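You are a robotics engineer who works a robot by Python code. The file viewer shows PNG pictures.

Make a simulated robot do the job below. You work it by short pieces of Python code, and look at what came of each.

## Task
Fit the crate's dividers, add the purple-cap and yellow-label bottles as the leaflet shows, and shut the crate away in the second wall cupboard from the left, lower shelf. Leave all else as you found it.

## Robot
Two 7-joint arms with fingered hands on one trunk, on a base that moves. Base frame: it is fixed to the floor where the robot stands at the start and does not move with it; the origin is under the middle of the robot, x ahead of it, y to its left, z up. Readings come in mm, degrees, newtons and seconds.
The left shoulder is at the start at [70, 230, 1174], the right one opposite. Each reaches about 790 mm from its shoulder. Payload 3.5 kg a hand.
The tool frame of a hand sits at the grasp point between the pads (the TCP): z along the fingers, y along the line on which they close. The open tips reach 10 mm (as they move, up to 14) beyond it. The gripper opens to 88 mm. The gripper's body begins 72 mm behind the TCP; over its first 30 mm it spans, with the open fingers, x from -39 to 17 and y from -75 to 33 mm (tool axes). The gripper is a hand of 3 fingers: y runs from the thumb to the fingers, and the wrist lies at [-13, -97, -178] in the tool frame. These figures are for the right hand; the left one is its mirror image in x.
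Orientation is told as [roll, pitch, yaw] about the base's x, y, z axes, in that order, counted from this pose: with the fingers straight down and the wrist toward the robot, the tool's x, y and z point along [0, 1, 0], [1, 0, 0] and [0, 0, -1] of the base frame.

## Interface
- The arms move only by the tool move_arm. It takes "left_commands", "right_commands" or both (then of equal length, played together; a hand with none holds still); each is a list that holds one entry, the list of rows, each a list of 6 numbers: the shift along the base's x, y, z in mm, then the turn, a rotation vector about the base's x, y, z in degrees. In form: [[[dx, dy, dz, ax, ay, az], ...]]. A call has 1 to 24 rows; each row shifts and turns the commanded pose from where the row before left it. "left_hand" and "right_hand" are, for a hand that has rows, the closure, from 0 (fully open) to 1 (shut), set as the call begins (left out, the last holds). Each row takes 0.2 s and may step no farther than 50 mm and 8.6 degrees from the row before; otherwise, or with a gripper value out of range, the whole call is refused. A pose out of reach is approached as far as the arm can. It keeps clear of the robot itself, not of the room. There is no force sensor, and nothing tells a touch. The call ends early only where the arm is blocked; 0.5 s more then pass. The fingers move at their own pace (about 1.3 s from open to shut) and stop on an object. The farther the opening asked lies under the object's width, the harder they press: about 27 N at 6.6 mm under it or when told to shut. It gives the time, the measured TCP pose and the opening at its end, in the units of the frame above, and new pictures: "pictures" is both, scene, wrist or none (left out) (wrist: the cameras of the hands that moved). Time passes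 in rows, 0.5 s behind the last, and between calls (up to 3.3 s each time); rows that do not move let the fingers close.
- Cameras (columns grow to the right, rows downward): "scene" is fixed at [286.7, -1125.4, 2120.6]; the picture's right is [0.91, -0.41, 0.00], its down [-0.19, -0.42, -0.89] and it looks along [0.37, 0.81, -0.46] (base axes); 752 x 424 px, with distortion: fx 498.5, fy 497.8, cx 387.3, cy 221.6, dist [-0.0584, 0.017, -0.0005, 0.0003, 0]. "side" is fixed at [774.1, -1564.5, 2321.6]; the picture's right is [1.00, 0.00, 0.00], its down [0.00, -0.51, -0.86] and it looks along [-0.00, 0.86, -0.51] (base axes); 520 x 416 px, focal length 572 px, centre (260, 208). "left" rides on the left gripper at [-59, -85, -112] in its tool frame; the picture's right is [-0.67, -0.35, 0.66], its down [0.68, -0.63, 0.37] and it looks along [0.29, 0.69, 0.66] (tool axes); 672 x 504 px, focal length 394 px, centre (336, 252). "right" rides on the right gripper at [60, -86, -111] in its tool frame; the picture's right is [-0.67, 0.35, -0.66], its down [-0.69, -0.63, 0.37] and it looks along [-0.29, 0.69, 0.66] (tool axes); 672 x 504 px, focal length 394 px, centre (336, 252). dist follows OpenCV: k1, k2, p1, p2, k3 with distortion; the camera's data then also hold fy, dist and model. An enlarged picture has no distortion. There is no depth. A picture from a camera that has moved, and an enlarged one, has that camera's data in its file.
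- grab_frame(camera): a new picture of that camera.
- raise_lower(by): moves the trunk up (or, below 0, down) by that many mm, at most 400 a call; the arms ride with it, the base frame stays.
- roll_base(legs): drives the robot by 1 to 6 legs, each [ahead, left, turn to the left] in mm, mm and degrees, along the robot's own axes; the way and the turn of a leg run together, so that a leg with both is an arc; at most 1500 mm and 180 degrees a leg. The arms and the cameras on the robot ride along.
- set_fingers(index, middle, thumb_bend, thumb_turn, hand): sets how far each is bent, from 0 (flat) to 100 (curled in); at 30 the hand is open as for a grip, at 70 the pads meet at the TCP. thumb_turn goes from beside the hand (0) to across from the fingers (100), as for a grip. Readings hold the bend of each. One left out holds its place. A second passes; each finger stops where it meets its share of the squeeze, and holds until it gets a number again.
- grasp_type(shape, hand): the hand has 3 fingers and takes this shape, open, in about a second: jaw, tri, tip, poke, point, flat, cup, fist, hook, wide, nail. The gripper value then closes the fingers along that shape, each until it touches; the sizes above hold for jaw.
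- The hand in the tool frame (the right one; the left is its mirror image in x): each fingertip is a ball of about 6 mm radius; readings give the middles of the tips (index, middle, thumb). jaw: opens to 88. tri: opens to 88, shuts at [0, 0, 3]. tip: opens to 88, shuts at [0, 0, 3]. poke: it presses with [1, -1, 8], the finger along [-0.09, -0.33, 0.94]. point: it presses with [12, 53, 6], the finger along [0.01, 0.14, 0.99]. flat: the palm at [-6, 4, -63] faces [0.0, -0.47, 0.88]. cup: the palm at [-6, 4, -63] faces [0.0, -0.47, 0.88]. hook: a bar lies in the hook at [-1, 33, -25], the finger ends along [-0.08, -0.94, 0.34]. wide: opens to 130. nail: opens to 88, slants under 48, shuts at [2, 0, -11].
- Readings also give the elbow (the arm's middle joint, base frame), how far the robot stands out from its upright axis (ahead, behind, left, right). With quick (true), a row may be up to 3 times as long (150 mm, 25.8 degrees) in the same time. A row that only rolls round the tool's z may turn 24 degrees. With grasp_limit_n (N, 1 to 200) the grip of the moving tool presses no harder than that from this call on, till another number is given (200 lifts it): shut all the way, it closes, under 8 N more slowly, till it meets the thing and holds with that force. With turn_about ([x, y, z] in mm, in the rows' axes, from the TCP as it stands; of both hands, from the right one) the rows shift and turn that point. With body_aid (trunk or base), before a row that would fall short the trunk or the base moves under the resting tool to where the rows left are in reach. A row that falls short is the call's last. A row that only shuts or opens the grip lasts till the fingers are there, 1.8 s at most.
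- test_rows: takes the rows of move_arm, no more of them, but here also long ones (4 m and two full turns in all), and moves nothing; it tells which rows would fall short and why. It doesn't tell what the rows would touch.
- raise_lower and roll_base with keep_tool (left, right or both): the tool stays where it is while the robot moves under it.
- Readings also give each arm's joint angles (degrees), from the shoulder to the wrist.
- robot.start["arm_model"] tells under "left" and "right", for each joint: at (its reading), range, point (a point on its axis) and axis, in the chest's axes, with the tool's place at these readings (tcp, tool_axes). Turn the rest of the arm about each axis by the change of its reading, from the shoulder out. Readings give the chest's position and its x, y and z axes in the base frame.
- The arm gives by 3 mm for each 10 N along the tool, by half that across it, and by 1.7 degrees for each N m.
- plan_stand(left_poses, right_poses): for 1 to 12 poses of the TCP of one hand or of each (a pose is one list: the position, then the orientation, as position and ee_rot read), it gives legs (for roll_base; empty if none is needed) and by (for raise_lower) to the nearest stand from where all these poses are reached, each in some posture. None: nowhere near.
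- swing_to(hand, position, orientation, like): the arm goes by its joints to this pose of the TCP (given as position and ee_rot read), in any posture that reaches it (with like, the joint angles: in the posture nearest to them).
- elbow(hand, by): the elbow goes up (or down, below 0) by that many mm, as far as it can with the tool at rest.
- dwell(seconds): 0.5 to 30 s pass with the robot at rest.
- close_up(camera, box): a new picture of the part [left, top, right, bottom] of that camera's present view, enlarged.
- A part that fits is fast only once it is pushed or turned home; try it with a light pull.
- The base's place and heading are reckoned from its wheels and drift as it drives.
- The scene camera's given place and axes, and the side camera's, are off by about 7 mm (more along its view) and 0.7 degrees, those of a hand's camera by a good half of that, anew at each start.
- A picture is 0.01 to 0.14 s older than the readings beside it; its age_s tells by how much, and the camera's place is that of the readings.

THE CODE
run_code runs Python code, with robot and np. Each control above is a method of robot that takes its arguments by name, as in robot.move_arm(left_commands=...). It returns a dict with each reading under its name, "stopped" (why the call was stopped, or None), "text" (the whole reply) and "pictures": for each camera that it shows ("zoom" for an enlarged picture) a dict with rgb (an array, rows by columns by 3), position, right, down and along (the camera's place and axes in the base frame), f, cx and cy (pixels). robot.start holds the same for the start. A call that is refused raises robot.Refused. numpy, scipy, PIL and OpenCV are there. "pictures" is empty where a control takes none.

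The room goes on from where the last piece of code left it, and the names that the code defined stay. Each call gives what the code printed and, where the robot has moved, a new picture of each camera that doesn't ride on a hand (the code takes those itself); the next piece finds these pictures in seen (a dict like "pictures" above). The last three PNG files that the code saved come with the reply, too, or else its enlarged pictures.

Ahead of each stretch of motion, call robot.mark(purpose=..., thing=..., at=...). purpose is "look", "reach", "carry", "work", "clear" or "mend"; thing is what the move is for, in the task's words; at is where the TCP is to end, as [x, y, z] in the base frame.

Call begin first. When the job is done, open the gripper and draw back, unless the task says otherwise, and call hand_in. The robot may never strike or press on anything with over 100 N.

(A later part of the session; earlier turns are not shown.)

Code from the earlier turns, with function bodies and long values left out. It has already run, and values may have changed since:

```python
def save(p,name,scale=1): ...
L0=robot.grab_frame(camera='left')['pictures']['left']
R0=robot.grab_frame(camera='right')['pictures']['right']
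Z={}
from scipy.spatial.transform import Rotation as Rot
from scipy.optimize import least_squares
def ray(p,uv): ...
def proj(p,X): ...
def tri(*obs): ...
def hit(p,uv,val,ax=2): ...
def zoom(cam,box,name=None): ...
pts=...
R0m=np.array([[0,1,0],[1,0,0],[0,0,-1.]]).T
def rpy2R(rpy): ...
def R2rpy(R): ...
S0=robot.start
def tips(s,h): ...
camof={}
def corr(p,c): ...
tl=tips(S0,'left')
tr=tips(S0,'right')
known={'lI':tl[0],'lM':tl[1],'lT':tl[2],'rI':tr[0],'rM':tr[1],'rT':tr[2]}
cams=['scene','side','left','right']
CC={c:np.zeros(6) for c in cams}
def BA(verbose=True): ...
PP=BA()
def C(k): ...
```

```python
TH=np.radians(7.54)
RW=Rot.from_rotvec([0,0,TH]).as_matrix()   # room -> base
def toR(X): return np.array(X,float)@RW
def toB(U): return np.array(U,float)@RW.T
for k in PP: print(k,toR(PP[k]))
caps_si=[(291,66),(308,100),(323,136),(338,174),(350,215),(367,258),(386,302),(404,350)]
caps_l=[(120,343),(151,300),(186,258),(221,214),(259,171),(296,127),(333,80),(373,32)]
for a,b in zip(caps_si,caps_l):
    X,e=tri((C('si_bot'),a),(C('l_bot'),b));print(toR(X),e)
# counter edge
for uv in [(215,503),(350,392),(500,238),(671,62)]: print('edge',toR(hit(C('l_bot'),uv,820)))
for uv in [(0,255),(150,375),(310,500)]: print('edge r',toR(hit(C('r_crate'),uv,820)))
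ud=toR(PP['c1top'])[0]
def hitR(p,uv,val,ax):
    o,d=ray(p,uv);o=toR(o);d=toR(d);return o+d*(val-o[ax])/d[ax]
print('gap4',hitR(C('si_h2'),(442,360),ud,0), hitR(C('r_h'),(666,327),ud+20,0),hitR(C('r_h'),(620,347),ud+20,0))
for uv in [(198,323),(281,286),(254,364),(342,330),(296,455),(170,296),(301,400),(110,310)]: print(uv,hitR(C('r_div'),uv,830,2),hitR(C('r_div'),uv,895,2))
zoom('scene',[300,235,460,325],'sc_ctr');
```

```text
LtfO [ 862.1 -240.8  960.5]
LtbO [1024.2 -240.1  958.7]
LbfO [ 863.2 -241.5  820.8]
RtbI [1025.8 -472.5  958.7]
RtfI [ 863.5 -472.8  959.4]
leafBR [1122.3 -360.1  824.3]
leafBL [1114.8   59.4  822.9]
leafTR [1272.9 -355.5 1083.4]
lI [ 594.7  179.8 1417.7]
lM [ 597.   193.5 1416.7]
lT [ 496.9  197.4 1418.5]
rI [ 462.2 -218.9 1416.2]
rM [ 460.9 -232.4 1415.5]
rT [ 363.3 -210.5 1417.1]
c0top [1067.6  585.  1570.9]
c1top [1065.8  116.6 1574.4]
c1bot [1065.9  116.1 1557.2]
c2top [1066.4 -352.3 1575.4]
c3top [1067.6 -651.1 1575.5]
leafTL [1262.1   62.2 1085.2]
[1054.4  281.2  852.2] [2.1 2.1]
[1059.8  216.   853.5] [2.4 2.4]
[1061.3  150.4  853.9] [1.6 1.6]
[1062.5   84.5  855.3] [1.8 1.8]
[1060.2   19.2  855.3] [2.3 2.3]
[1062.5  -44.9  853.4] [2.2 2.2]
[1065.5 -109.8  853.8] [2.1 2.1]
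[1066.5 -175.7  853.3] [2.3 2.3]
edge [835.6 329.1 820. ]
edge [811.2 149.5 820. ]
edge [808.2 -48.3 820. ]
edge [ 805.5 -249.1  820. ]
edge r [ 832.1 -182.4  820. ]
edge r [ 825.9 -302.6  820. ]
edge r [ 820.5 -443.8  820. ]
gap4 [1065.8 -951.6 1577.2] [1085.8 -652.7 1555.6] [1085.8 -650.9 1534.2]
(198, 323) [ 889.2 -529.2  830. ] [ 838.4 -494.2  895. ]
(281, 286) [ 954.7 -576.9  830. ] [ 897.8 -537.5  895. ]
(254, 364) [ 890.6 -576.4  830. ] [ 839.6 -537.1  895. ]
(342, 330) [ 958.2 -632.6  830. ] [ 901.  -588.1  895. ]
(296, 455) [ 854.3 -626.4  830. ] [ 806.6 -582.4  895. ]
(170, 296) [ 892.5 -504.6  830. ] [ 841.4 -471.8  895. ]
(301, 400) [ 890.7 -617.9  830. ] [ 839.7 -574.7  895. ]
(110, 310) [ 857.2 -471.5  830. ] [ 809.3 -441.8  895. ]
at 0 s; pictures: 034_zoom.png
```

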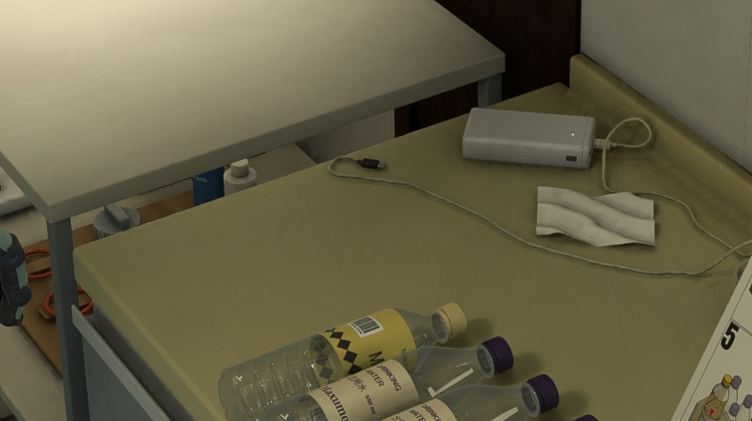

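```python
for uv in [(74,250),(569,84),(572,55)]: print(hitR(C('sc_ctr'),uv,820,2))
for uv in [(757/1.5,447/1.5),(862/1.5,528/1.5)]: print('L',hitR(C('L0'),uv,840,0))
for uv in [(472/1.5,519/1.5),(330/1.5,570/1.5),(8/1.5,182/1.5),(698/1.5,665/1.5),(497/1.5,672/1.5)]: print('R',hitR(C('R0'),uv,840,0))
print('floor',hitR(C('L0'),(700/1.5,705/1.5),0,2))
zoom('scene',[340,0,752,232],'sc_all');zoom('side',[290,0,520,184],'si_top');zoom('left',[0,0,64,48],'l_c2')
camof.update(sc_all='scene',si_top='side',l_c2='left',sc_ctr='scene')
```

```text
Traceback (most recent call last):
  File "code14", line 1, in <module>
    for uv in [(74,250),(569,84),(572,55)]: print(hitR(C('sc_ctr'),uv,820,2))
                                                       ~^^^^^^^^^^
  File "code12", line 50, in C
    def C(k): return corr(Z[k],CC[camof[k]])
                                  ~~~~~^^^
KeyError: 'sc_ctr'
at 0 s; pictures: none, as the robot has not moved
```

```python
def zoom(cam,box,name=None):
    z=robot.close_up(camera=cam,box=[int(b) for b in box])['pictures']['zoom']
    if name: Z[name]=z;camof[name]=cam
    return z
camof['sc_ctr']='scene'
for uv in [(74,250),(569,84),(572,55)]: print(hitR(C('sc_ctr'),uv,820,2))
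for uv in [(757/1.5,447/1.5),(862/1.5,528/1.5)]: print('L',hitR(C('L0'),uv,840,0))
for uv in [(472/1.5,519/1.5),(330/1.5,570/1.5),(8/1.5,182/1.5),(698/1.5,665/1.5),(497/1.5,672/1.5)]: print('R',hitR(C('R0'),uv,840,0))
print('floor',hitR(C('L0'),(700/1.5,705/1.5),0,2))
zoom('scene',[340,0,752,232],'sc_all');zoom('side',[290,0,520,184],'si_top');zoom('right',[630,90,672,130],'r_c2');
```

```text
[829.  610.3 820. ]
[1412.3  602.9  820. ]
[1451.3  652.1  820. ]
L [840.  156.2 723.1]
L [840.  154.3 147.2]
R [ 840.  -659.7  695. ]
R [ 840.  -668.8  117.8]
R [840.  168.9 721.8]
R [  840.  -1300.8   734.3]
R [  840.  -1275.9    84.9]
floor [848.9 718.2   0. ]
at 0 s; pictures: 035_zoom.png, 036_zoom.png, 037_zoom.png
```

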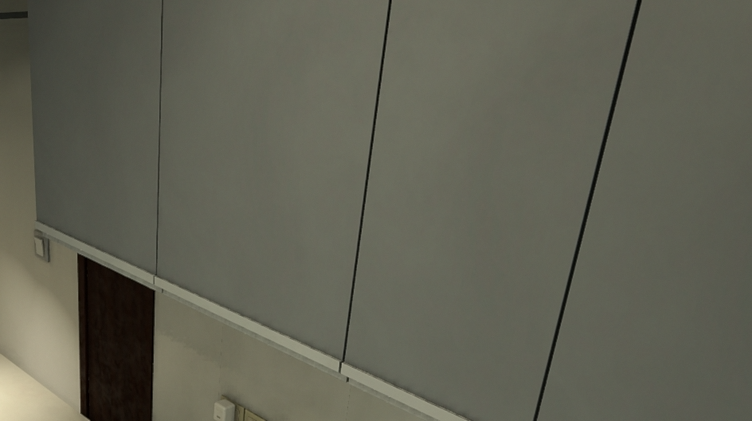

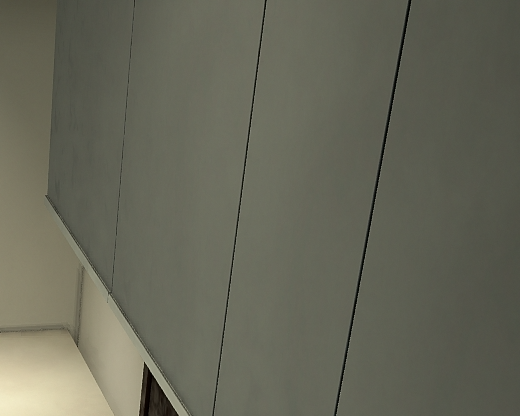

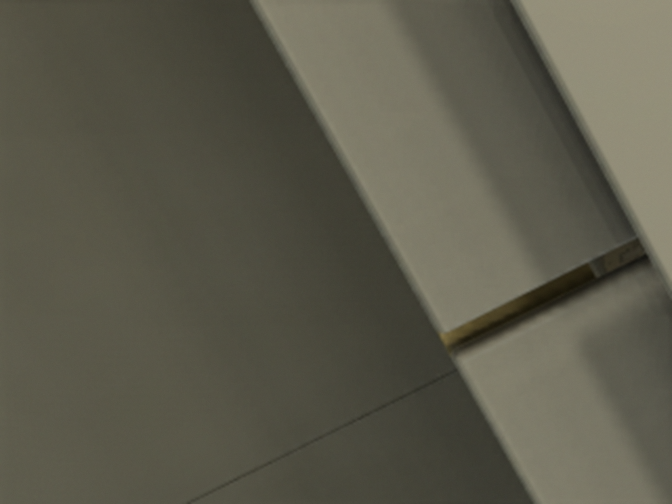

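```python
AM=robot.start['arm_model']
def fk(h,q,chest):
    m=AM[h];R=np.eye(3);t=np.zeros(3);P=[]
    for i in range(7):
        a=np.array(m['axis'][i]);a=a/np.linalg.norm(a);p=np.array(m['point'][i])
        P.append(R@p+t)
        Ri=Rot.from_rotvec(a*np.radians(q[i]-m['at'][i])).as_matrix()
        t=R@(p-Ri@p)+t;R=R@Ri
    tcp=R@np.array(m['tcp'])+t;Rt=R@np.array(m['tool_axes']).T
    cp,cR=chest
    return cR@tcp+cp,cR@Rt,np.array(P)@cR.T+cp
def chest_of(s): return np.array(s['chest position']),np.array(s['chest axes']).T
def ik(h,p,R,chest,q0,w=0.02):
    lo,hi=np.array(AM[h]['range']).T
    q0=np.clip(np.array(q0,float),lo+1.01,hi-1.01)
    def f(q):
        a,b,_=fk(h,q,chest)
        return np.r_[a-p,3*np.degrees(Rot.from_matrix(b@R.T).as_rotvec()),w*(q-q0)]
    s=least_squares(f,q0,bounds=(lo+1,hi-1),xtol=1e-5,ftol=1e-5)
    return s.x,np.linalg.norm(s.fun[:3]),np.linalg.norm(s.fun[3:6])/3
ch0=chest_of(S0)
for h in('left','right'):
    a,b,P=fk(h,S0[h+'_joint angles'],ch0);print(a,R2rpy(b));print(P)
    print('upper',np.linalg.norm(P[3]-P[1]),'fore',np.linalg.norm(P[5]-P[3]), 'wrist in tool',(P[5]-a)@b,(P[6]-a)@b)
# orientation helper in the room frame: give tool z and tool y
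def ori(z,y):
    z=np.array(z,float);z/=np.linalg.norm(z);y=np.array(y,float);y-=z*(y@z);y/=np.linalg.norm(y)
    return RW@np.stack([np.cross(y,z),y,z],1)
def pose(U,R): return list(np.round(toB(U),1))+list(np.round(R2rpy(R),1))
Rpick_L=ori([0,0,-1],[0,1,0]);Rpick_R=ori([0,0,-1],[0,-1,0])
RplL=ori([0,-1,0],[1,0,0]);RplR=ori([0,1,0],[1,0,0])
print(RplL[:,0],RplR[:,0])
lp=[pose([1060,19,853],Rpick_L),pose([1055,281,853],Rpick_L),pose([908,-433,1045],RplL),pose([980,-289,1190],RplL)]
rp=[pose([1062,-45,853],Rpick_R),pose([980,-433,1045],RplR),pose([960,-600,880],ori([0,0,-1],[0,1,0])),pose([944,-361,880],ori([0,0,-1],[1,0,0]))]
print(robot.plan_stand(left_poses=lp,right_poses=rp)['text'])
for uv in [(100,308),(104,400),(2,362)]: print([toR(hit(corr(S0['pictures']['side'],CC['side']),uv,z)) for z in (0,600,700,800)])
zoom('side',[0,170,170,416],'si_body');
```

```text
[ 511.1  260.4 1422.5] [-0.1 -0.1  0.1]
[[  51.1  171.9 1143.1]
 [  69.5  229.2 1173.4]
 [ 124.1  274.6 1229.3]
 [ 256.8  356.1 1374.1]
 [ 314.4  347.4 1450.4]
 [ 413.8  273.2 1600.1]
 [ 447.   273.2 1556.2]]
upper 302.4598973108968 fore 287.3680794716739 wrist in tool [  12.6  -96.9 -177.8] [  12.7  -63.8 -133.9]
[ 432.2 -162.1 1419.9] [ 0.1 -0.2 -0. ]
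[[  51.  -174.2 1143.1]
 [  66.3 -230.7 1176.6]
 [ 109.4 -275.7 1242. ]
 [ 217.1 -355.4 1407.2]
 [ 262.5 -311.8 1479.5]
 [ 334.8 -175.2 1597.5]
 [ 368.1 -175.1 1553.6]]
upper 302.4949851183243 fore 287.28015939161975 wrist in tool [ -12.7  -96.9 -177.9] [ -12.6  -63.7 -133.9]
[ 0.  0. -1.] [0. 0. 1.]
legs: None
by: None
[array([ -52.1, 1202.2,    0. ]), array([106.6, 465.8, 600. ]), array([133.1, 343.1, 700. ]), array([159.5, 220.3, 800. ])]
[array([ 46.2, 465.8,   0. ]), array([179.5, -80.4, 600. ]), array([ 201.8, -171.5,  700. ]), array([ 224. , -262.5,  800. ])]
[array([-537.1,  806.4,    0. ]), array([-253.1,  172.2,  600. ]), array([-205.8,   66.5,  700. ]), array([-158.5,  -39.2,  800. ])]
at 0 s; pictures: scene, side, 039_zoom.png
```

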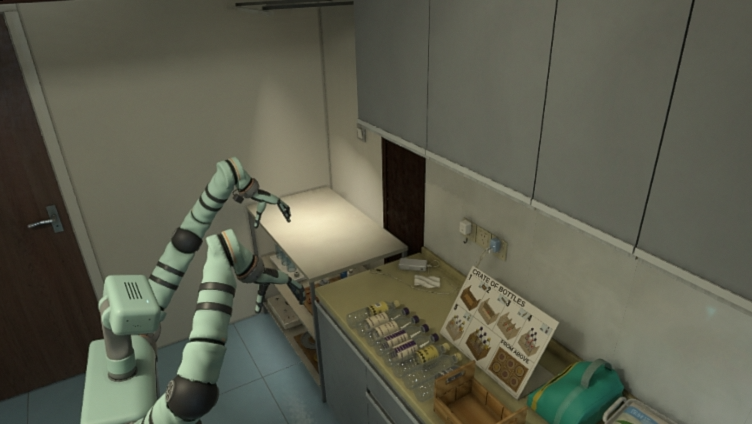

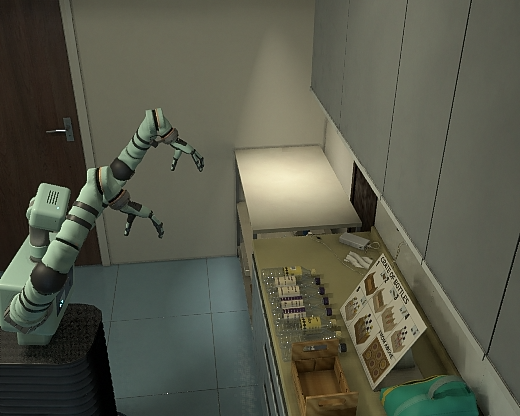

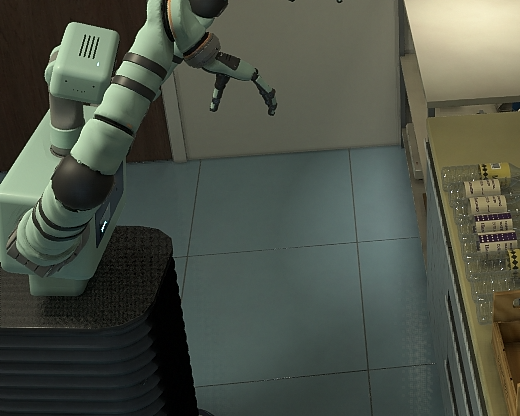

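```python
def chest_at(u,v,hd=0,dz=0,ch=ch0):
    Rz=Rot.from_rotvec([0,0,TH+np.radians(hd)]).as_matrix()
    return Rz@(ch[0]+[3,0,dz])+toB([u,v,0]),Rz@ch[1]
rng=np.random.default_rng(0)
QN={'left':[40,30,-20,70,0,0,0],'right':[40,30,-20,70,0,0,0]}
def iks(h,U,R,ch,n=6):
    out=[]
    lo,hi=np.array(AM[h]['range']).T
    for i in range(n):
        q0=np.array(QN[h],float)+(0 if i==0 else rng.normal(0,[30,20,40,20,90,70,90]))
        q,e,er=ik(h,toB(U),R,ch,q0,w=0.003)
        out.append((e+3*er,q))
    out.sort(key=lambda a:a[0]);return out
KP=[('left',[1060,19,853],Rpick_L),('left',[1055,281,853],Rpick_L),('left',[908,-433,1045],RplL),('left',[980,-289,1190],RplL),('left',[908,-289,1045],RplL),
('right',[1062,-45,853],Rpick_R),('right',[980,-433,1045],RplR),('right',[960,-600,880],ori([0,0,-1],[0,1,0])),('right',[944,-361,880],ori([0,0,-1],[1,0,0]))]
import time
t=time.time()
for st in [(520,-30,0,0),(520,-30,0,-80)]:
    ch=chest_at(*st);print(st)
    for h,U,R in KP:
        o=iks(h,U,R,ch)
        print(h,U,[ (round(e),list(np.round(q).astype(int).tolist())) for e,q in o[:3]])
print(time.time()-t)
```

```text
(520, -30, 0, 0)
left [1060, 19, 853] [(0, [63, -22, 7, 54, 59, 160, -148]), (2, [63, -22, 7, 54, 19, -159, 171]), (2, [63, -22, 7, 54, 19, -159, 171])]
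left [1055, 281, 853] [(0, [45, -3, 16, 86, 7, -144, 125]), (0, [48, -10, 26, 86, 73, 132, -165]), (0, [45, -4, 17, 86, 5, -142, 123])]
left [908, -433, 1045] [(0, [67, -22, -60, 66, 138, 42, -32]), (0, [79, -17, -71, 67, -13, -49, -171]), (0, [66, -22, -60, 66, 138, 42, -32])]
left [980, -289, 1190] [(0, [56, -22, -23, 97, 24, -62, 109]), (0, [56, -22, -23, 97, 24, -62, 109]), (0, [59, -17, -27, 97, 24, -62, 116])]
left [908, -289, 1045] [(0, [72, 11, -75, 105, -5, -61, -171]), (0, [72, 11, -75, 105, -5, -61, -171]), (0, [22, -22, -42, 103, 12, -44, 94])]
right [1062, -45, 853] [(0, [106, 0, -122, 42, -105, 111, -69]), (0, [81, -1, -57, 42, 108, -160, -150]), (0, [80, -1, -54, 42, 107, -163, -149])]
right [980, -433, 1045] [(0, [3, 81, -5, 85, -163, -66, 5]), (0, [41, 100, -67, 87, 14, 75, 120]), (0, [23, 97, -45, 86, 9, 72, 126])]
right [960, -600, 880] [(0, [47, 66, -13, 31, -142, 140, 7]), (0, [47, 62, 3, 31, 138, -149, -58]), (0, [65, 76, -86, 32, -71, 116, 14])]
right [944, -361, 880] [(0, [37, 94, -50, 132, -154, 60, -126]), (0, [16, 83, -23, 130, 63, -71, 78]), (0, [9, 69, -9, 130, 67, -84, 70])]
(520, -30, 0, -80)
left [1060, 19, 853] [(0, [127, 5, -140, 61, -75, 97, -67]), (37, [80, -22, 25, 42, 14, -163, 171]), (37, [80, -22, 25, 42, 14, -163, 171])]
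left [1055, 281, 853] [(0, [119, 52, -131, 92, -112, 93, -64]), (0, [118, 52, -131, 92, 123, -93, 171]), (0, [73, 56, -60, 92, 163, 163, -120])]
left [908, -433, 1045] [(0, [75, -22, -52, 72, 149, 50, -46]), (0, [75, -22, -53, 72, 149, 50, -45]), (0, [95, -12, -71, 72, 155, 56, -18])]
left [980, -289, 1190] [(0, [78, -7, -28, 95, 33, -68, 135]), (0, [72, -22, -16, 95, 29, -72, 117]), (0, [72, -22, -16, 95, 29, -72, 117])]
left [908, -289, 1045] [(0, [83, 13, -70, 110, 10, -68, -171]), (0, [37, -22, -40, 108, 13, -60, 111]), (0, [86, 14, -72, 110, 153, 69, -25])]
right [1062, -45, 853] [(0, [112, 8, -110, 51, -117, 123, -75]), (0, [96, 8, -75, 51, 141, -163, -140]), (32, [99, -22, 65, 16, -26, -146, 171])]
right [980, -433, 1045] [(0, [23, 107, -39, 90, 13, 72, 133]), (0, [16, 54, 31, 90, 151, -86, 58]), (0, [19, 107, -35, 90, 12, 71, 133])]
right [960, -600, 880] [(0, [77, 84, -91, 39, -74, 122, 16]), (0, [73, 84, -83, 39, -80, 124, 17]), (0, [86, 83, -111, 39, -62, 119, 14])]
right [944, -361, 880] [(0, [31, 100, -29, 134, 78, -65, 80]), (0, [89, 105, -93, 136, -139, 57, -127]), (0, [21, 36, 16, 134, 163, 142, 144])]
31.32427191734314
at 0 s; pictures: none, as the robot has not moved
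```

```python
_A={h:np.array(AM[h]['axis'])/np.linalg.norm(AM[h]['axis'],axis=1)[:,None] for h in AM}
def _rod(a,t):
    K=np.array([[0,-a[2],a[1]],[a[2],0,-a[0]],[-a[1],a[0],0]]);return np.eye(3)+np.sin(t)*K+(1-np.cos(t))*K@K
def fkj(h,q,chest):
    m=AM[h];R=np.eye(3);t=np.zeros(3);P=[];A=[]
    for i in range(7):
        a=_A[h][i];p=np.array(m['point'][i]);P.append(R@p+t);A.append(R@a)
        Ri=_rod(a,np.radians(q[i]-m['at'][i]));t=R@(p-Ri@p)+t;R=R@Ri
    cp,cR=chest
    tcp=cR@(R@np.array(m['tcp'])+t)+cp;Rt=cR@R@np.array(m['tool_axes']).T
    P=np.array(P)@cR.T+cp;A=np.array(A)@cR.T
    J=np.vstack([np.cross(A,tcp-P).T*np.pi/180,3*A.T])
    return tcp,Rt,P,A,J
def ikf(h,p,R,ch,q,it=60,null=0.3):
    lo,hi=np.array(AM[h]['range']).T;q=np.array(q,float);mid=(lo+hi)/2;hw=(hi-lo)/2
    for k in range(it):
        a,b,P,A,J=fkj(h,q,ch)
        e=np.r_[p-a,3*np.degrees(Rot.from_matrix(R@b.T).as_rotvec())]
        n=np.linalg.norm(e)
        if n>80:e*=80/n
        Jp=J.T@np.linalg.inv(J@J.T+0.02*np.eye(6))
        g=-((q-mid)/hw)**5*30*null*(k<it-6)
        q=np.clip(q+Jp@e+(np.eye(7)-Jp@J)@g,lo+1,hi-1)
    a,b,P,A,J=fkj(h,q,ch)
    return q,np.linalg.norm(p-a)+3*np.degrees(Rot.from_matrix(R@b.T).magnitude()),P
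def best(h,U,R,ch,n=6):
    lo,hi=np.array(AM[h]['range']).T;o=[]
    for i in range(n):
        q0=np.array([70,50,-60,70,0,0,0.])+rng.normal(0,[20,15,30,10,90,80,80]);q0=np.clip(q0,lo+5,hi-5)
        q,e,P=ikf(h,toB(U),R,ch,q0,it=70,null=1)
        o.append((round(min(np.min(q-lo),np.min(hi-q))-5*e),q.round().astype(int).tolist(),toR(P[3]).round().tolist()))
    o.sort(key=lambda a:-a[0]);return o
def rotR(axis,deg): return Rot.from_rotvec(toB(axis)*np.radians(deg)).as_matrix()
KP=[('left',[1060,19,853],Rpick_L),('left',[1060,216,853],Rpick_L),('left',[1055,281,853],Rpick_L),('left',[908,-433,1045],RplL),('left',[980,-289,1190],RplL),('left',[908,-289,1045],RplL),
('right',[1062,-45,853],rotR([1,0,0],10)@rotR([0,1,0],-15)@Rpick_R),('right',[980,-433,1045],rotR([1,0,0],15)@RplR),('right',[960,-600,880],ori([0,0,-1],[0,1,0])),('right',[944,-361,880],ori([0,0,-1],[1,0,0])),('right',[944,-325,880],ori([0,0,-1],[0,1,0]))]
print(toR(KP[6][2][:,2]),toR(KP[7][2][:,2]))
t=time.time()
for st in [(530,-130,0,0),(530,-90,0,60)]:
    ch=chest_at(*st);print(st)
    for h,U,R in KP:
        o=best(h,U,R,ch);print(h,U,o[0],[x for x in o if np.sign(x[1][5])!=np.sign(o[0][1][5])][:1])
print(time.time()-t)
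print(robot.test_rows(right_commands=[[[0,0,-300,0,0,90]]]))
```

```text
[ 0.3  0.2 -1. ] [-0.   1.   0.3]
(530, -130, 0, 0)
left [1060, 19, 853] (30, [106, 28, -117, 77, -117, 103, -56], [907.0, 110.0, 1197.0]) [(16, [87, 32, -87, 78, 121, -135, -156], [902.0, 154.0, 1118.0])]
left [1060, 216, 853] (30, [99, 56, -117, 89, -130, 96, -64], [863.0, 257.0, 1203.0]) [(11, [50, -12, 36, 88, -22, -121, 99], [794.0, 29.0, 929.0])]
left [1055, 281, 853] (31, [96, 65, -115, 88, -133, 93, -69], [837.0, 295.0, 1199.0]) [(16, [51, -7, 43, 88, -24, -114, 88], [805.0, 55.0, 932.0])]
left [908, -433, 1045] (26, [111, 3, -104, 97, 9, -78, -120], [879.0, -26.0, 1191.0]) [(-1214, [169, -22, -136, 101, -163, 80, 90], [675.0, -162.0, 1312.0])]
left [980, -289, 1190] (25, [124, 40, -103, 119, 4, -56, -123], [868.0, 142.0, 1312.0]) [(12, [128, 40, -107, 118, 152, 57, 31], [862.0, 134.0, 1325.0])]
left [908, -289, 1045] (21, [24, 0, -43, 123, 19, -51, 109], [685.0, 79.0, 857.0]) [(19, [86, 31, -92, 125, 133, 73, -6], [900.0, 152.0, 1106.0])]
right [1062, -45, 853] (16, [106, -7, -110, 42, -114, 103, -47], [862.0, -204.0, 1145.0]) [(-1999, [57, -22, 20, 73, -33, -133, 156], [794.0, -226.0, 964.0])]
right [980, -433, 1045] (38, [45, 96, -74, 106, -108, -68, -36], [670.0, -663.0, 1169.0]) [(38, [39, 95, -66, 106, 34, 66, 108], [665.0, -665.0, 1163.0])]
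right [960, -600, 880] (58, [54, 89, -67, 74, -67, 89, 48], [707.0, -652.0, 1158.0]) [(18, [27, 70, -9, 73, 146, -118, -53], [691.0, -643.0, 1053.0])]
right [944, -361, 880] (7, [28, 62, -31, 137, 64, -103, 95], [705.0, -619.0, 1010.0]) []
right [944, -325, 880] (31, [44, 67, -41, 113, 120, -75, -26], [748.0, -619.0, 1061.0]) [(6, [117, -17, 140, 113, 63, 124, -27], [851.0, -186.0, 1184.0])]
(530, -90, 0, 60)
left [1060, 19, 853] (30, [98, 17, -117, 64, -117, 102, -55], [906.0, 106.0, 1201.0]) [(-104, [108, 9, -138, 64, 141, -85, 171], [897.0, 60.0, 1234.0])]
left [1060, 216, 853] (29, [94, 46, -118, 82, -128, 92, -57], [886.0, 260.0, 1222.0]) [(-89, [69, 49, -77, 82, 97, -124, -171], [850.0, 302.0, 1131.0])]
left [1055, 281, 853] (30, [91, 55, -117, 83, -132, 89, -61], [864.0, 302.0, 1223.0]) [(16, [43, -7, 33, 83, -18, -114, 101], [776.0, 99.0, 966.0])]
left [908, -433, 1045] (16, [100, -7, -104, 80, 0, -72, -124], [862.0, -13.0, 1179.0]) [(16, [69, -7, -79, 80, 132, 54, -14], [832.0, 31.0, 1050.0])]
left [980, -289, 1190] (33, [118, 29, -105, 111, 2, -63, -120], [891.0, 133.0, 1328.0]) []
left [908, -289, 1045] (32, [71, 21, -88, 112, 128, 65, -10], [874.0, 166.0, 1077.0]) [(32, [96, 17, -109, 112, -6, -84, -121], [906.0, 108.0, 1192.0])]
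right [1062, -45, 853] (20, [99, -3, -113, 49, -117, 96, -39], [875.0, -194.0, 1177.0]) [(17, [83, -1, -82, 49, 96, -118, -155], [871.0, -220.0, 1117.0])]
right [980, -433, 1045] (53, [36, 88, -70, 91, 24, 78, 107], [675.0, -622.0, 1184.0]) [(52, [43, 89, -79, 92, -108, -80, -30], [684.0, -620.0, 1193.0])]
right [960, -600, 880] (55, [52, 80, -71, 57, -67, 93, 34], [730.0, -601.0, 1178.0]) []
right [944, -361, 880] (14, [8, 44, -13, 130, 52, -96, 67], [622.0, -535.0, 982.0]) [(-366, [55, 82, -78, 133, -163, 69, -110], [730.0, -602.0, 1187.0])]
right [944, -325, 880] (38, [31, 62, -33, 106, 118, -80, -36], [715.0, -577.0, 1076.0]) [(37, [61, 77, -77, 107, -76, 50, 100], [758.0, -587.0, 1184.0])]
8.984497785568237
{'stopped': None, 'text': 'every row is in reach\nright fingertips at the last pose, as now bent (base frame): [[431.0, -112.0, 1117.0], [445.0, -111.0, 1116.0], [436.0, -211.0, 1118.0]]', 'every row is in reach': '', 'right fingertips at the last pose, as now bent (base frame)': [[431.0, -112.0, 1117.0], [445.0, -111.0, 1116.0], [436.0, -211.0, 1118.0]], 'pictures': {}}
at 0 s; pictures: scene, side
```

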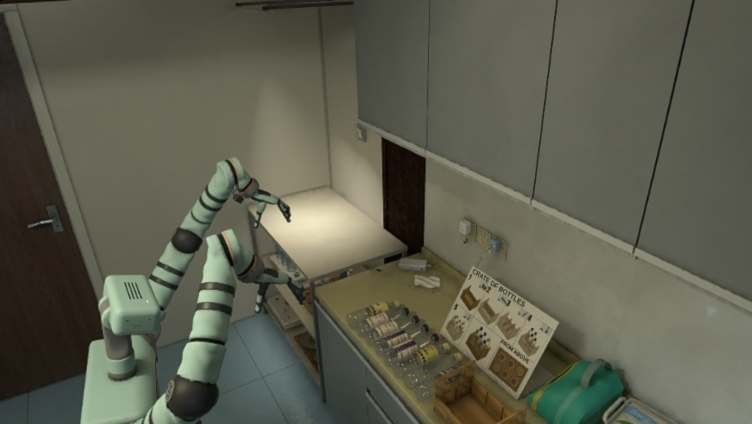

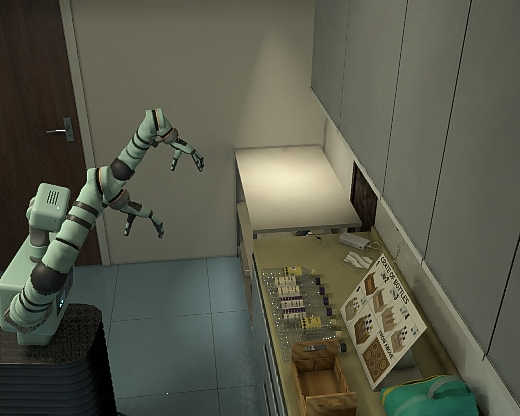

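```python
from scipy.spatial.transform import Slerp
ST={'s':S0};CMD={}
def sync(s,hands=('left','right')):
    ST['s']=s
    for h in hands: CMD[h]=(np.array(s[h+'_position'],float),rpy2R(s[h+'_ee_rot']))
sync(S0)
def lerp(a,b,t):
    return (a[0]+(b[0]-a[0])*t, Rot.from_rotvec(Rot.from_matrix(b[1]@a[1].T).as_rotvec()*t).as_matrix()@a[1])
def dist(a,b): return np.linalg.norm(a[0]-b[0]),np.degrees(Rot.from_matrix(b[1]@a[1].T).magnitude())
def dense(start,wps,blend=40):
    # wps: (p,R,speed[,blend]) in the base frame; gives poses and the row cost of each
    W=[start]+[(np.array(w[0],float),w[1]) for w in wps];sp=[w[2] for w in wps]
    Ls=[max(dist(W[i],W[i+1])[0],dist(W[i],W[i+1])[1]*5.5,1e-6) for i in range(len(W)-1)]
    bl=[0]+[min(wps[i][3] if len(wps[i])>3 else blend,0.5*Ls[i],0.5*Ls[i+1]) for i in range(len(W)-2)]+[0]
    P=[W[0]];S=[sp[0]]
    for i in range(len(W)-1):
        t0=bl[i]/Ls[i];t1=1-bl[i+1]/Ls[i]
        for t in np.linspace(t0,t1,max(3,int(Ls[i]/4)))[1:]: P.append(lerp(W[i],W[i+1],t));S.append(sp[i])
        if bl[i+1]>0:
            a=lerp(W[i],W[i+1],t1);c=lerp(W[i+1],W[i+2],bl[i+1]/Ls[i+1])
            for t in np.linspace(0,1,14)[1:]:
                P.append(lerp(lerp(a,W[i+1],t),lerp(W[i+1],c,t),t));S.append(sp[i]+(sp[i+1]-sp[i])*t)
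    cost=[0]
    for i in range(1,len(P)):
        d,r=dist(P[i-1],P[i]);cost.append(cost[-1]+max(d/S[i],r/(8.2*min(1,S[i]/42)))+1e-9)
    return P,np.array(cost)
def sample(P,cost,n=None):
    T=cost[-1];n0=max(1,int(np.ceil(T+(1.2 if T>1.5 else 0))));n=max(n or 0,n0)
    w=np.ones(n)
    if n>=3 and T>1.5: w[0]=w[-1]=0.45
    s=np.cumsum(w)/w.sum()*T;out=[]
    for x in s:
        i=min(max(np.searchsorted(cost,x),1),len(P)-1);out.append(lerp(P[i-1],P[i],np.clip((x-cost[i-1])/(cost[i]-cost[i-1]),0,1)))
    return out
def rows_of(start,poses):
    r=[];a=start
    for b in poses:
        r.append([float(x) for x in np.r_[b[0]-a[0],np.degrees(Rot.from_matrix(b[1]@a[1].T).as_rotvec())]]);a=b
    return r
def plan(**hw):
    D={h:dense(CMD[h],w) for h,w in hw.items()}
    n=max(len(sample(*D[h])) for h in D)
    return {h:sample(*D[h],n=n) for h in D}
def test(PL,step=None):
    n=len(next(iter(PL.values())));idx=np.unique(np.round(np.linspace(0,n-1,min(n,24))).astype(int))
    r=robot.test_rows(**{h+'_commands':[rows_of(CMD[h],[PL[h][i] for i in idx])] for h in PL})
    print(n,'rows:',r['text']);return 'every row is in reach' in r['text']
def show(s,hands=('left','right')):
    for h in hands:
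        R=rpy2R(s[h+'_ee_rot'])
        print(h,'at',toR(s[h+'_position']),'z',np.array2string(toR(R[:,2]),precision=2),'y',np.array2string(toR(R[:,1]),precision=2),'gap',s[h+'_finger_gap'],'err',np.array(s[h+'_position'])-CMD[h][0],'q',s[h+'_joint angles'],'elbow',toR(s[h+'_elbow']))
    if s.get('stopped'): print('STOPPED',s['stopped'],s['text'][:600])
def run(PL,grip={},**kw):
    n=len(next(iter(PL.values())));k=int(np.ceil(n/24));cuts=np.round(np.linspace(0,n,k+1)).astype(int)
    for a,b in zip(cuts[:-1],cuts[1:]):
        args={h+'_commands':[rows_of(CMD[h],PL[h][a:b])] for h in PL}
        args.update({h+'_hand':float(g) for h,g in grip.items()})
        s=robot.move_arm(**args,**kw);ST['s']=s
        for h in PL: CMD[h]=PL[h][b-1]
        if s['stopped']:
            show(s,PL);sync(s,PL);return s
    show(s,PL);return s
def yawR(deg): return rotR([0,0,1],deg)@ori([0,0,-1],[1,0,0])
def W(U,R,v=46,bl=40): return (toB(U),R,v,bl)
stand=(505,-90)
def rel(U,R,stand=stand):
    # pose that the tool must have now, so that it is at U,R once the robot is at the stand
    x,y,hd=ST['s']['robot x, y, heading'];Rz=Rot.from_rotvec([0,0,np.radians(hd)]).as_matrix()
    return (Rz@(np.array(U,float)-[stand[0],stand[1],0])+[x,y,0],Rz@RW.T@R)
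a=rel([930,-100,1070],yawR(-55));b=rel([965,-590,1070],yawR(90))
print(a[0],b[0])
PL=plan(left=[(a[0],a[1],46)],right=[(b[0],b[1],46)]);test(PL)
```

```text
[ 422.2   -7.5 1070. ] [ 459.8 -497.3 1070. ]
13 rows: right hand would fall short: row 11, 12, 13 (row 11: joint 5 at its end (1 is at the shoulder); short by 38.0 mm and 8.0 degrees; another posture of the arm reaches the last pose; with body_aid the robot looks for a place from which the rows are in reach)
left fingertips at the last pose, as now bent (base frame): [[444.0, -51.0, 1070.0], [456.0, -44.0, 1069.0], [391.0, 33.0, 1071.0]]
right fingertips at the last pose, as now bent (base frame): [[452.0, -448.0, 1068.0], [466.0, -447.0, 1067.0], [457.0, -547.0, 1069.0]]
at 0 s; pictures: scene, side
```

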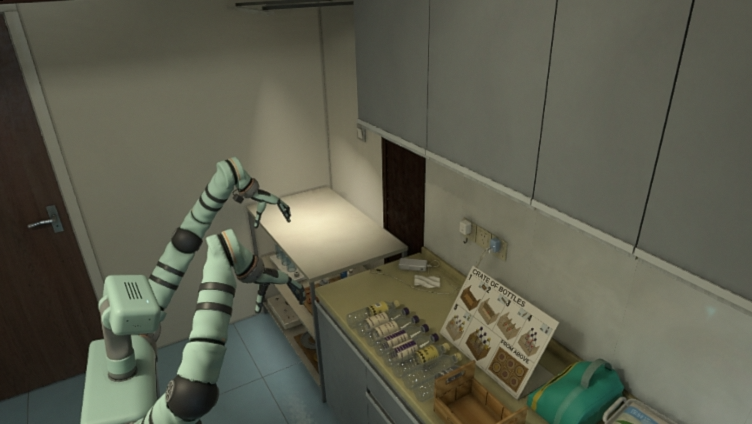

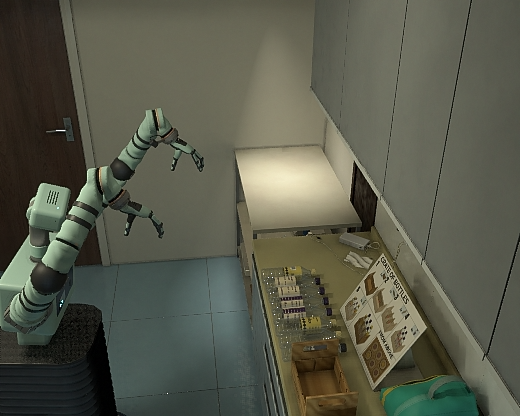

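```python
def sim(h,wps,ch,q0,verbose=True):
    lo,hi=np.array(AM[h]['range']).T
    q,e,P=ikf(h,wps[0][0],wps[0][1],ch,q0,it=80,null=1);out=[(q.round().astype(int).tolist(),round(e))];worst=(999,None)
    for a,b in zip(wps[:-1],wps[1:]):
        d,r=dist(a,b);n=int(max(d/30,r/6))+1
        for t in np.linspace(0,1,n+1)[1:]:
            p,R=lerp(a,b,t);q2,e,P=ikf(h,p,R,ch,q,it=10,null=1)
            m=min(np.min(q2-lo),np.min(hi-q2))-5*e;q=q2
            if m<worst[0]: worst=(round(m),q.round().astype(int).tolist())
        out.append((q.round().astype(int).tolist(),round(e)))
    if verbose:
        for o in out: print('   ',o)
    print('  worst',worst);return q
ch=chest_at(505,-90)
RyP=rotR([1,0,0],10)@rotR([0,1,0],-15)@Rpick_R;RyL=rotR([1,0,0],15)@RplR
for yw,q0 in [(90,[27,70,-9,73,146,-118,-53]),(90,[54,89,-67,74,-67,89,48]),(-90,[60,80,-100,90,-130,90,-80]),(-90,[40,40,0,90,30,-120,130])]:
    print('yaw',yw,q0)
    w=[W([970,-622,1070],yawR(yw)),W([970,-622,890],yawR(yw)),W([970,-600,1050],yawR(yw)),W([944,-361,1050],yawR(0)),W([944,-361,890],yawR(0)),W([944,-361,1000],yawR(0)),W([930,-577,1000],yawR(yw)),W([910,-325,1000],yawR(yw)),W([910,-325,890],yawR(yw)),W([910,-400,1000],yawR(yw)),
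       W([1062,-45,1100],RyP),W([1062,-45,853],RyP),W([1062,-45,1100],RyP),W([980,-433,1280],RyL),W([980,-433,1045],RyL)]
    sim('right',w,ch,q0)
print('left')
for q0 in [[106,28,-117,77,-117,103,-56],[50,-12,36,88,-22,-121,99],[87,32,-87,78,121,-135,-156]]:
    w=[W([1060,19,1000],Rpick_L),W([1060,19,853],Rpick_L),W([1060,19,1000],Rpick_L),W([908,-433,1200],RplL),W([908,-433,1045],RplL),W([908,-300,1100],RplL),W([1060,216,1000],Rpick_L),W([1060,216,853],Rpick_L),W([1060,216,1000],Rpick_L),W([908,-289,1200],RplL),W([908,-289,1045],RplL)]
    print(q0);sim('left',w,ch,q0)
```

```text
yaw 90 [27, 70, -9, 73, 146, -118, -53]
    ([82, 84, -62, 41, 163, -149, -41], 162)
    ([46, 65, -15, 41, 147, -135, -59], 0)
    ([64, 82, -36, 52, 163, -143, -38], 80)
    ([58, 89, -31, 134, 101, -96, 91], 0)
    ([37, 78, -41, 133, 65, -83, 91], 0)
    ([51, 87, -35, 135, 89, -90, 92], 0)
    ([35, 83, -12, 73, 163, -128, -42], 14)
    ([44, 74, -21, 115, 140, -95, -15], 0)
    ([33, 67, -25, 113, 125, -87, -26], 0)
    ([34, 81, -13, 108, 149, -100, -27], 0)
    ([120, 11, -82, 49, 144, -144, -149], 0)
    ([89, 1, -78, 48, 102, -124, -156], 0)
    ([120, 11, -82, 49, 144, -144, -149], 0)
    ([73, 21, 69, 97, 163, -163, -171], 188)
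    ([51, 8, 78, 83, 163, -163, -171], 303)
  worst (-1516, [51, 8, 78, 83, 163, -163, -171])
yaw 90 [54, 89, -67, 74, -67, 89, 48]
    ([95, 85, -94, 42, -85, 134, 22], 0)
    ([67, 78, -81, 42, -71, 109, 26], 0)
    ([87, 88, -83, 53, -82, 124, 34], 0)
    ([43, 62, -3, 133, -163, 135, 171], 62)
    ([17, 49, -7, 133, -163, 108, 171], 125)
    ([34, 58, -4, 135, -163, 128, 171], 83)
    ([46, 93, -38, 73, -85, 114, 48], 0)
    ([61, 87, -47, 116, -79, 77, 107], 0)
    ([54, 81, -58, 114, -83, 63, 105], 0)
    ([61, 97, -53, 110, -69, 80, 88], 0)
    ([132, 10, -110, 49, -106, 120, -70], 0)
    ([106, 0, -112, 48, -114, 99, -46], 0)
    ([132, 10, -110, 49, -106, 120, -70], 0)
    ([108, 111, -106, 101, 24, 56, -171], 130)
    ([15, 31, 29, 93, -84, 82, -171], 10)
  worst (-1007, [59, 106, -71, 102, 31, 63, -171])
yaw -90 [60, 80, -100, 90, -130, 90, -80]
    ([118, 95, -110, 96, -145, 118, -111], 0)
    ([89, 88, -106, 96, -141, 92, -82], 0)
    ([115, 94, -109, 100, -144, 117, -105], 0)
    ([100, 98, -81, 135, -129, 77, -135], 0)
    ([73, 87, -85, 134, -160, 67, -114], 0)
    ([89, 96, -79, 137, -138, 73, -128], 0)
    ([102, 99, -101, 114, -148, 117, -95], 0)
    ([125, 60, -114, 123, -120, 117, -52], 0)
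    ([111, 52, -118, 120, -125, 105, -38], 0)
    ([124, 74, -118, 126, -129, 118, -62], 0)
    ([132, 10, -110, 49, -106, 120, -70], 0)
    ([106, 0, -112, 48, -114, 99, -46], 0)
    ([132, 10, -110, 49, -106, 120, -70], 0)
    ([108, 111, -106, 101, 24, 56, -171], 130)
    ([15, 31, 29, 93, -84, 82, -171], 10)
  worst (-1007, [59, 106, -71, 102, 31, 63, -171])
yaw -90 [40, 40, 0, 90, 30, -120, 130]
    ([92, 4, 78, 96, -59, -97, 40], 0)
    ([69, -4, 80, 96, -45, -87, 47], 0)
    ([85, 0, 73, 100, -52, -103, 44], 0)
    ([100, -22, 82, 136, -9, -134, -23], 85)
    ([122, -22, 144, 132, -12, -82, -78], 10)
    ([136, -22, 134, 136, -32, -87, -67], 5)
    ([101, -10, 99, 114, -72, -73, 27], 0)
    ([53, -22, 19, 122, -32, -153, 97], 104)
    ([30, -22, 8, 118, -16, -149, 113], 55)
    ([55, -22, 30, 125, -30, -145, 83], 23)
    ([120, -22, 84, 87, -56, -131, 134], 405)
    ([124, -22, 135, 81, -93, -71, 125], 376)
    ([141, -22, 126, 58, -85, -112, 138], 166)
    ([152, 50, 146, 100, -24, -140, 20], 9)
    ([117, 58, 146, 98, -27, -145, -4], 197)
  worst (-2245, [127, -22, 109, 96, -71, -105, 122])
left
[106, 28, -117, 77, -117, 103, -56]
    ([122, 26, -117, 69, -110, 117, -75], 0)
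    ([105, 19, -117, 62, -115, 106, -63], 0)
    ([122, 26, -117, 69, -110, 117, -75], 0)
    ([157, 0, -119, 91, -163, 55, 59], 131)
    ([163, -22, -141, 88, -163, 71, 88], 253)
    ([169, -22, -142, 123, -163, 92, 99], 285)
    ([118, 56, -118, 86, -123, 110, -80], 0)
    ([100, 48, -117, 81, -126, 97, -66], 0)
    ([118, 56, -118, 86, -123, 110, -80], 0)
    ([136, 33, -104, 128, -163, 72, 26], 226)
    ([169, -22, -145, 122, -163, 104, 101], 346)
  worst (-1729, [169, -22, -145, 122, -163, 104, 101])
[50, -12, 36, 88, -22, -121, 99]
    ([93, -22, 67, 80, -58, -127, 114], 230)
    ([63, -22, 33, 64, -28, -131, 134], 99)
    ([84, -22, 49, 73, -36, -143, 126], 147)
    ([73, -18, -41, 88, 12, -62, 144], 0)
    ([47, -20, -49, 82, -10, -38, 135], 0)
    ([40, -5, -42, 115, 17, -58, 122], 0)
    ([74, -16, 47, 86, -35, -130, 94], 0)
    ([55, -15, 38, 80, -28, -119, 103], 0)
    ([75, -16, 48, 86, -36, -129, 93], 0)
    ([56, -7, -33, 118, 30, -77, 132], 0)
    ([32, -3, -44, 113, 14, -47, 115], 0)
  worst (-1775, [71, -22, 15, 110, -17, -149, 122])
[87, 32, -87, 78, 121, -135, -156]
    ([108, 30, -93, 69, 145, -143, -157], 0)
    ([87, 22, -83, 63, 119, -138, -160], 0)
    ([108, 30, -93, 69, 145, -143, -157], 0)
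    ([133, 8, -97, 89, 23, -58, -127], 0)
    ([112, -3, -104, 83, 7, -68, -121], 0)
    ([116, 23, -105, 116, 7, -76, -119], 0)
    ([94, 59, -80, 87, 130, -145, -169], 0)
    ([71, 49, -68, 81, 104, -136, -171], 14)
    ([94, 59, -80, 87, 130, -145, -169], 0)
    ([127, 33, -98, 120, 16, -66, -125], 0)
    ([107, 21, -108, 114, -1, -79, -119], 0)
  worst (-69, [71, 49, -68, 81, 104, -136, -171])
at 0 s; pictures: none, as the robot has not moved
```

```python
for roll,lean in [(0,0),(12,0),(0,10),(12,10),(20,0)]:
    Rp=rotR([1,0,0],-roll)@rotR([0,1,0],-lean)@Rpick_L
    print(roll,lean,toR(Rp[:,2]))
    for v in (19,150,216,281):
        q,e,P=ikf('left',toB([1060,v,853]),Rp,ch,[87,22,-83,63,119,-138,-160],it=100,null=1)
        print('  ',v,q.round(),round(e),toR(P[3]))
```

```text
0 0 [ 0.  0. -1.]
   19 [  86.   22.  -82.   63.  119. -138. -159.] 0 [ 878.2  143.6 1100.6]
   150 [  79.   42.  -78.   78.  111. -135. -168.] 0 [ 856.1  256.1 1100. ]
   216 [  71.   50.  -69.   81.  104. -135. -171.] 15 [ 830.7  299.8 1086. ]
   281 [  67.   56.  -64.   81.   97. -129. -171.] 56 [ 806.5  333.2 1085.1]
12 0 [-0.  -0.2 -1. ]
   19 [  80.   28.  -70.   70.  113. -134. -164.] 0 [ 870.8  185.3 1080.8]
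   150 [  68.   44.  -58.   81.  106. -136. -171.] 11 [ 833.   283.  1062.5]
   216 [  60.   49.  -47.   82.  100. -137. -171.] 44 [ 805.8  315.  1045.7]
   281 [  56.   55.  -44.   80.   95. -130. -171.] 89 [ 784.   344.5 1052.6]
0 10 [ 0.2 -0.  -1. ]
   19 [  88.   25.  -88.   73.  112. -130. -153.] 0 [ 880.1  159.1 1113.8]
   150 [  82.   46.  -85.   88.  103. -125. -162.] 0 [ 853.   270.5 1117.9]
   216 [  78.   55.  -83.   90.   96. -119. -171.] 0 [ 828.3  314.4 1120.5]
   281 [  76.   63.  -84.   90.   91. -110. -171.] 37 [ 804.1  346.8 1131.6]
12 10 [ 0.2 -0.2 -1. ]
   19 [  82.   32.  -78.   80.  106. -123. -158.] 0 [ 871.8  202.1 1097.5]
   150 [  74.   51.  -72.   91.   99. -118. -170.] 0 [ 831.4  303.5 1098.3]
   216 [  69.   59.  -68.   92.   94. -113. -171.] 33 [ 803.2  341.5 1099.1]
   281 [  67.   67.  -69.   90.   92. -104. -171.] 73 [ 778.5  369.7 1114.2]
20 0 [ 0.  -0.3 -0.9]
   19 [  74.   30.  -61.   74.  108. -131. -168.] 0 [ 860.9  207.3 1061.1]
   150 [  59.   42.  -43.   82.  103. -139. -171.] 27 [ 815.5  288.3 1029.2]
   216 [  53.   45.  -32.   82.   98. -140. -171.] 63 [ 791.   313.1 1015.8]
   281 [  50.   52.  -31.   79.   95. -131. -171.] 110 [ 772.2  343.6 1029.3]
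at 0 s; pictures: none, as the robot has not moved
```

```python
stand=(505,-30);ch=chest_at(*stand)
def handcam(h,p,R):
    s=S0;P0=S0['pictures'][h];R0_=rpy2R(s[h+'_ee_rot']);p0=np.array(s[h+'_position'])
    T=R@R0_.T;q={k:P0[k] for k in('f','cx','cy')}
    q['position']=p+T@(P0['position']-p0)
    for k in('right','down','along'): q[k]=T@P0[k]
    return corr(q,CC[h])
def aim(h,R,U,uv,d):
    c=handcam(h,np.zeros(3),R);o,dr=ray(c,uv);return toR(toB(U)-dr*d-o)
for tilt,yw in [(45,0),(30,0),(30,15),(40,15)]:
    R=rotR([0,0,1],yw)@rotR([1,0,0],-tilt)@yawR(0)
    U=aim('left',R,[944,-361,880],(520,220),470)
    q,e,P=ikf('left',toB(U),R,ch,[110,30,-100,100,50,-90,-140],it=100,null=1)
    print(tilt,yw,toR(R[:,2]),U,toR(handcam('left',toB(U),R)['position']),q.round(),round(e),toR(P[3]))
print('left pick/place')
Rl10=rotR([0,1,0],-10)@Rpick_L
w=[W([1060,19,1000],Rpick_L),W([1060,19,853],Rpick_L),W([1060,19,1000],Rpick_L),W([908,-433,1200],RplL),W([908,-433,1045],RplL),W([908,-300,1100],RplL),W([1060,216,1000],Rpick_L),W([1060,216,853],Rpick_L),W([1060,281,853],Rl10),W([1060,281,1000],Rl10),W([908,-289,1200],RplL),W([908,-289,1045],RplL)]
sim('left',w,ch,[87,32,-87,78,121,-135,-156])
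yw=-90
w=[W([970,-590,1070],yawR(yw)),W([970,-622,890],yawR(yw)),W([970,-600,1050],yawR(yw)),W([944,-361,1050],yawR(0)),W([944,-361,890],yawR(0)),W([944,-361,1000],yawR(0)),W([930,-577,1000],yawR(yw)),W([910,-325,1000],yawR(yw)),W([910,-325,890],yawR(yw)),W([910,-400,1000],yawR(yw)),
       W([1062,-45,1100],Rpick_R),W([1062,-45,853],Rpick_R)]
sim('right',w,ch,[100,80,-100,90,-130,90,-80])
c=handcam('right',toB([970,-560,1060]),yawR(-90))
print(proj(c,toB([[854,-622,900],[1085,-622,900],[890,-531,900],[1040,-531,900],[863,-481,959],[1025,-481,959]])))
```

```text
45 0 [ 0.  -0.7 -0.7] [ 783.8  -89.  1017.2] [ 697.2  -53.7 1136.1] [ 137.   32. -111.  143.   48.  -83. -140.] 120 [ 817.   186.7 1357.6]
30 0 [ 0.  -0.5 -0.9] [ 783.8 -133.8 1082.9] [ 697.2 -130.4 1206.9] [ 108.   24.  -63.  138.  102. -123. -171.] 10 [ 876.6  181.9 1227.5]
30 15 [ 0.1 -0.5 -0.9] [ 730.5 -183.  1082.9] [ 645.9 -202.2 1206.9] [ 133.   10.  -70.  126.  117. -120. -147.] 0 [ 809.3   74.8 1322.6]
40 15 [ 0.2 -0.6 -0.8] [ 722.2 -152.3 1040.4] [ 632.2 -150.7 1161.9] [ 137.    9.  -82.  140.  101. -113. -127.] 0 [ 797.3   65.9 1332.8]
left pick/place
    ([110, 18, -92, 57, 149, -146, -155], 0)
    ([88, 9, -79, 48, 118, -140, -161], 0)
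    ([110, 18, -92, 57, 149, -146, -155], 0)
    ([135, -4, -97, 71, 25, -50, -130], 0)
    ([112, -15, -102, 64, 6, -58, -126], 0)
    ([118, 13, -103, 105, 11, -73, -120], 0)
    ([101, 51, -87, 85, 135, -143, -164], 0)
    ([79, 43, -78, 79, 110, -135, -168], 0)
    ([75, 55, -79, 90, 95, -122, -171], 1)
    ([92, 64, -79, 96, 119, -137, -166], 0)
    ([130, 23, -97, 109, 20, -65, -125], 0)
    ([110, 11, -106, 103, 4, -77, -118], 0)
  worst (-5, [75, 55, -79, 90, 95, -122, -171])
    ([114, 97, -108, 92, -144, 115, -114], 0)
    ([84, 90, -102, 87, -138, 85, -89], 0)
    ([108, 97, -104, 92, -144, 111, -112], 0)
    ([79, 107, -64, 131, -121, 70, -146], 0)
    ([58, 96, -71, 130, -152, 56, -122], 0)
    ([70, 105, -63, 133, -129, 64, -138], 0)
    ([80, 103, -78, 106, -148, 113, -103], 0)
    ([123, 72, -116, 126, -128, 119, -61], 0)
    ([108, 63, -119, 123, -133, 106, -44], 0)
    ([121, 85, -118, 126, -138, 120, -73], 0)
    ([130, 6, -124, 36, -109, 139, -104], 0)
    ([102, -3, -116, 32, -116, 117, -77], 0)
  worst (11, [72, 105, -66, 133, -130, 63, -137])
[[318.5 403.8]
 [ 89.3 209.3]
 [229.8 495. ]
 [ 29.5 357.4]
 [273.1 633.6]
 [-30.  458.9]]
at 0 s; pictures: none, as the robot has not moved
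```

```python
for tilt,yw,d in [(30,-20,450),(30,-35,450),(45,-20,450),(45,-35,450),(40,-28,420)]:
    R=rotR([0,0,1],yw)@rotR([1,0,0],-tilt)@yawR(0)
    U=aim('left',R,[944,-361,880],(520,220),d)
    q,e,P=ikf('left',toB(U),R,ch,[110,30,-100,100,50,-90,-140],it=100,null=1)
    print(tilt,yw,toR(R[:,2]),U,toR(handcam('left',toB(U),R)['position']),q.round(),round(e),toR(P[3]),toR(P[5]))
```

```text
30 -20 [-0.2 -0.5 -0.9] [ 877.7 -105.5 1069. ] [ 797.5  -72.8 1193. ] [ 165.   29. -138.  128.  -17.  -17. -130.] 0 [ 707.8  154.5 1444.9] [ 820.8   21.6 1216.6]
30 -35 [-0.3 -0.4 -0.9] [ 946.1  -97.1 1069. ] [ 877.1  -44.6 1193. ] [ 110.   51.  -87.  111.  -98.   40. -127.] 0 [ 845.2  313.  1262.2] [ 924.    40.4 1216.6]
45 -20 [-0.2 -0.7 -0.7] [ 891.9  -66.5 1006.3] [ 822.6   -3.7 1125.2] [ 138.   43. -136.  131.  -22.  -33. -139.] 0 [ 809.2  249.8 1361. ] [ 846.9   93.3 1123. ]
45 -35 [-0.4 -0.6 -0.7] [ 969.9  -63.  1006.3] [ 919.2   15.5 1125.2] [  83.   53.  -72.  106.  -89.   37. -147.] 0 [ 840.1  359.5 1144. ] [ 967.7  102.9 1123. ]
40 -28 [-0.3 -0.6 -0.8] [ 933.2  -96.1 1010.4] [ 868.3  -33.5 1131.9] [ 136.   39. -132.  116.  -46.  -16. -128.] 0 [ 819.6  231.  1351.8] [ 905.8   58.9 1138.4]
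at 0 s; pictures: none, as the robot has not moved
```

```python
lo,hi=np.array(AM['left']['range']).T
for tilt in (40,50,60):
  for yw in (-5,-15):
    for uv in ((520,220),(580,250)):
      R=rotR([0,0,1],yw)@rotR([1,0,0],-tilt)@yawR(0)
      U=aim('left',R,[944,-361,880],uv,470)
      q,e,P=ikf('left',toB(U),R,ch,[110,30,-100,110,20,-70,-130],it=60,null=.3)
      print(tilt,yw,uv,U,toR(handcam('left',toB(U),R)['position']),q.round(),round(e),toR(P[3]))
```

```text
40 -5 (520, 220) [ 807.   -89.  1040.4] [ 722.9  -56.8 1161.9] [ 151.   36. -120.  143.   38.  -57. -150.] 67 [ 763.9  193.7 1412.2]
40 -5 (580, 250) [ 864.6  -62.6 1049.8] [ 780.5  -30.3 1171.2] [ 155.   39. -134.  143.   18.  -41. -148.] 0 [ 747.9  214.8 1423.7]
40 -15 (520, 220) [ 856.3  -69.4 1040.4] [ 779.1  -23.  1161.9] [ 153.   39. -137.  140.   -1.  -36. -143.] 0 [ 757.8  216.1 1416.3]
40 -15 (580, 250) [ 917.6  -53.3 1049.8] [ 840.4   -7.  1171.2] [ 150.   43. -141.  130.  -19.  -23. -137.] 0 [ 766.4  241.  1406.2]
50 -5 (520, 220) [809.1 -65.2 993. ] [ 726.8  -12.3 1108.3] [ 132.   37. -128.  143.   18.  -77. -138.] 103 [ 832.8  222.  1334.1]
50 -5 (580, 250) [866.8 -37.6 996.8] [ 784.5   15.3 1112.1] [ 131.   47. -134.  143.    3.  -58. -144.] 21 [ 820.7  276.2 1336.2]
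50 -15 (520, 220) [862.5 -46.3 993. ] [ 790.6   20.1 1108.3] [ 131.   47. -136.  140.  -14.  -46. -143.] 0 [ 820.4  279.4 1335. ]
50 -15 (580, 250) [924.1 -29.1 996.8] [ 852.2   37.3 1112.1] [ 128.   53. -135.  129.  -28.  -31. -141.] 0 [ 815.9  310.2 1323.4]
60 -5 (520, 220) [810.4 -49.9 942.1] [ 729.8   22.2 1047.8] [ 108.   39. -132.  143.   -3.  -85. -139.] 43 [ 870.8  271.3 1218.2]
60 -5 (580, 250) [868.1 -22.2 940.2] [ 787.5   50.  1045.9] [ 107.   52. -131.  140.  -17.  -63. -144.] 0 [ 846.4  333.4 1227.2]
60 -15 (520, 220) [866.5 -31.5 942.1] [ 799.6   53.6 1047.8] [ 107.   54. -130.  135.  -31.  -47. -143.] 0 [ 841.8  339.6 1232.8]
60 -15 (580, 250) [928.1 -14.2 940.2] [ 861.2   70.9 1045.9] [ 102.   59. -122.  123.  -47.  -30. -138.] 0 [ 829.3  366.8 1218. ]
at 0 s; pictures: none, as the robot has not moved
```

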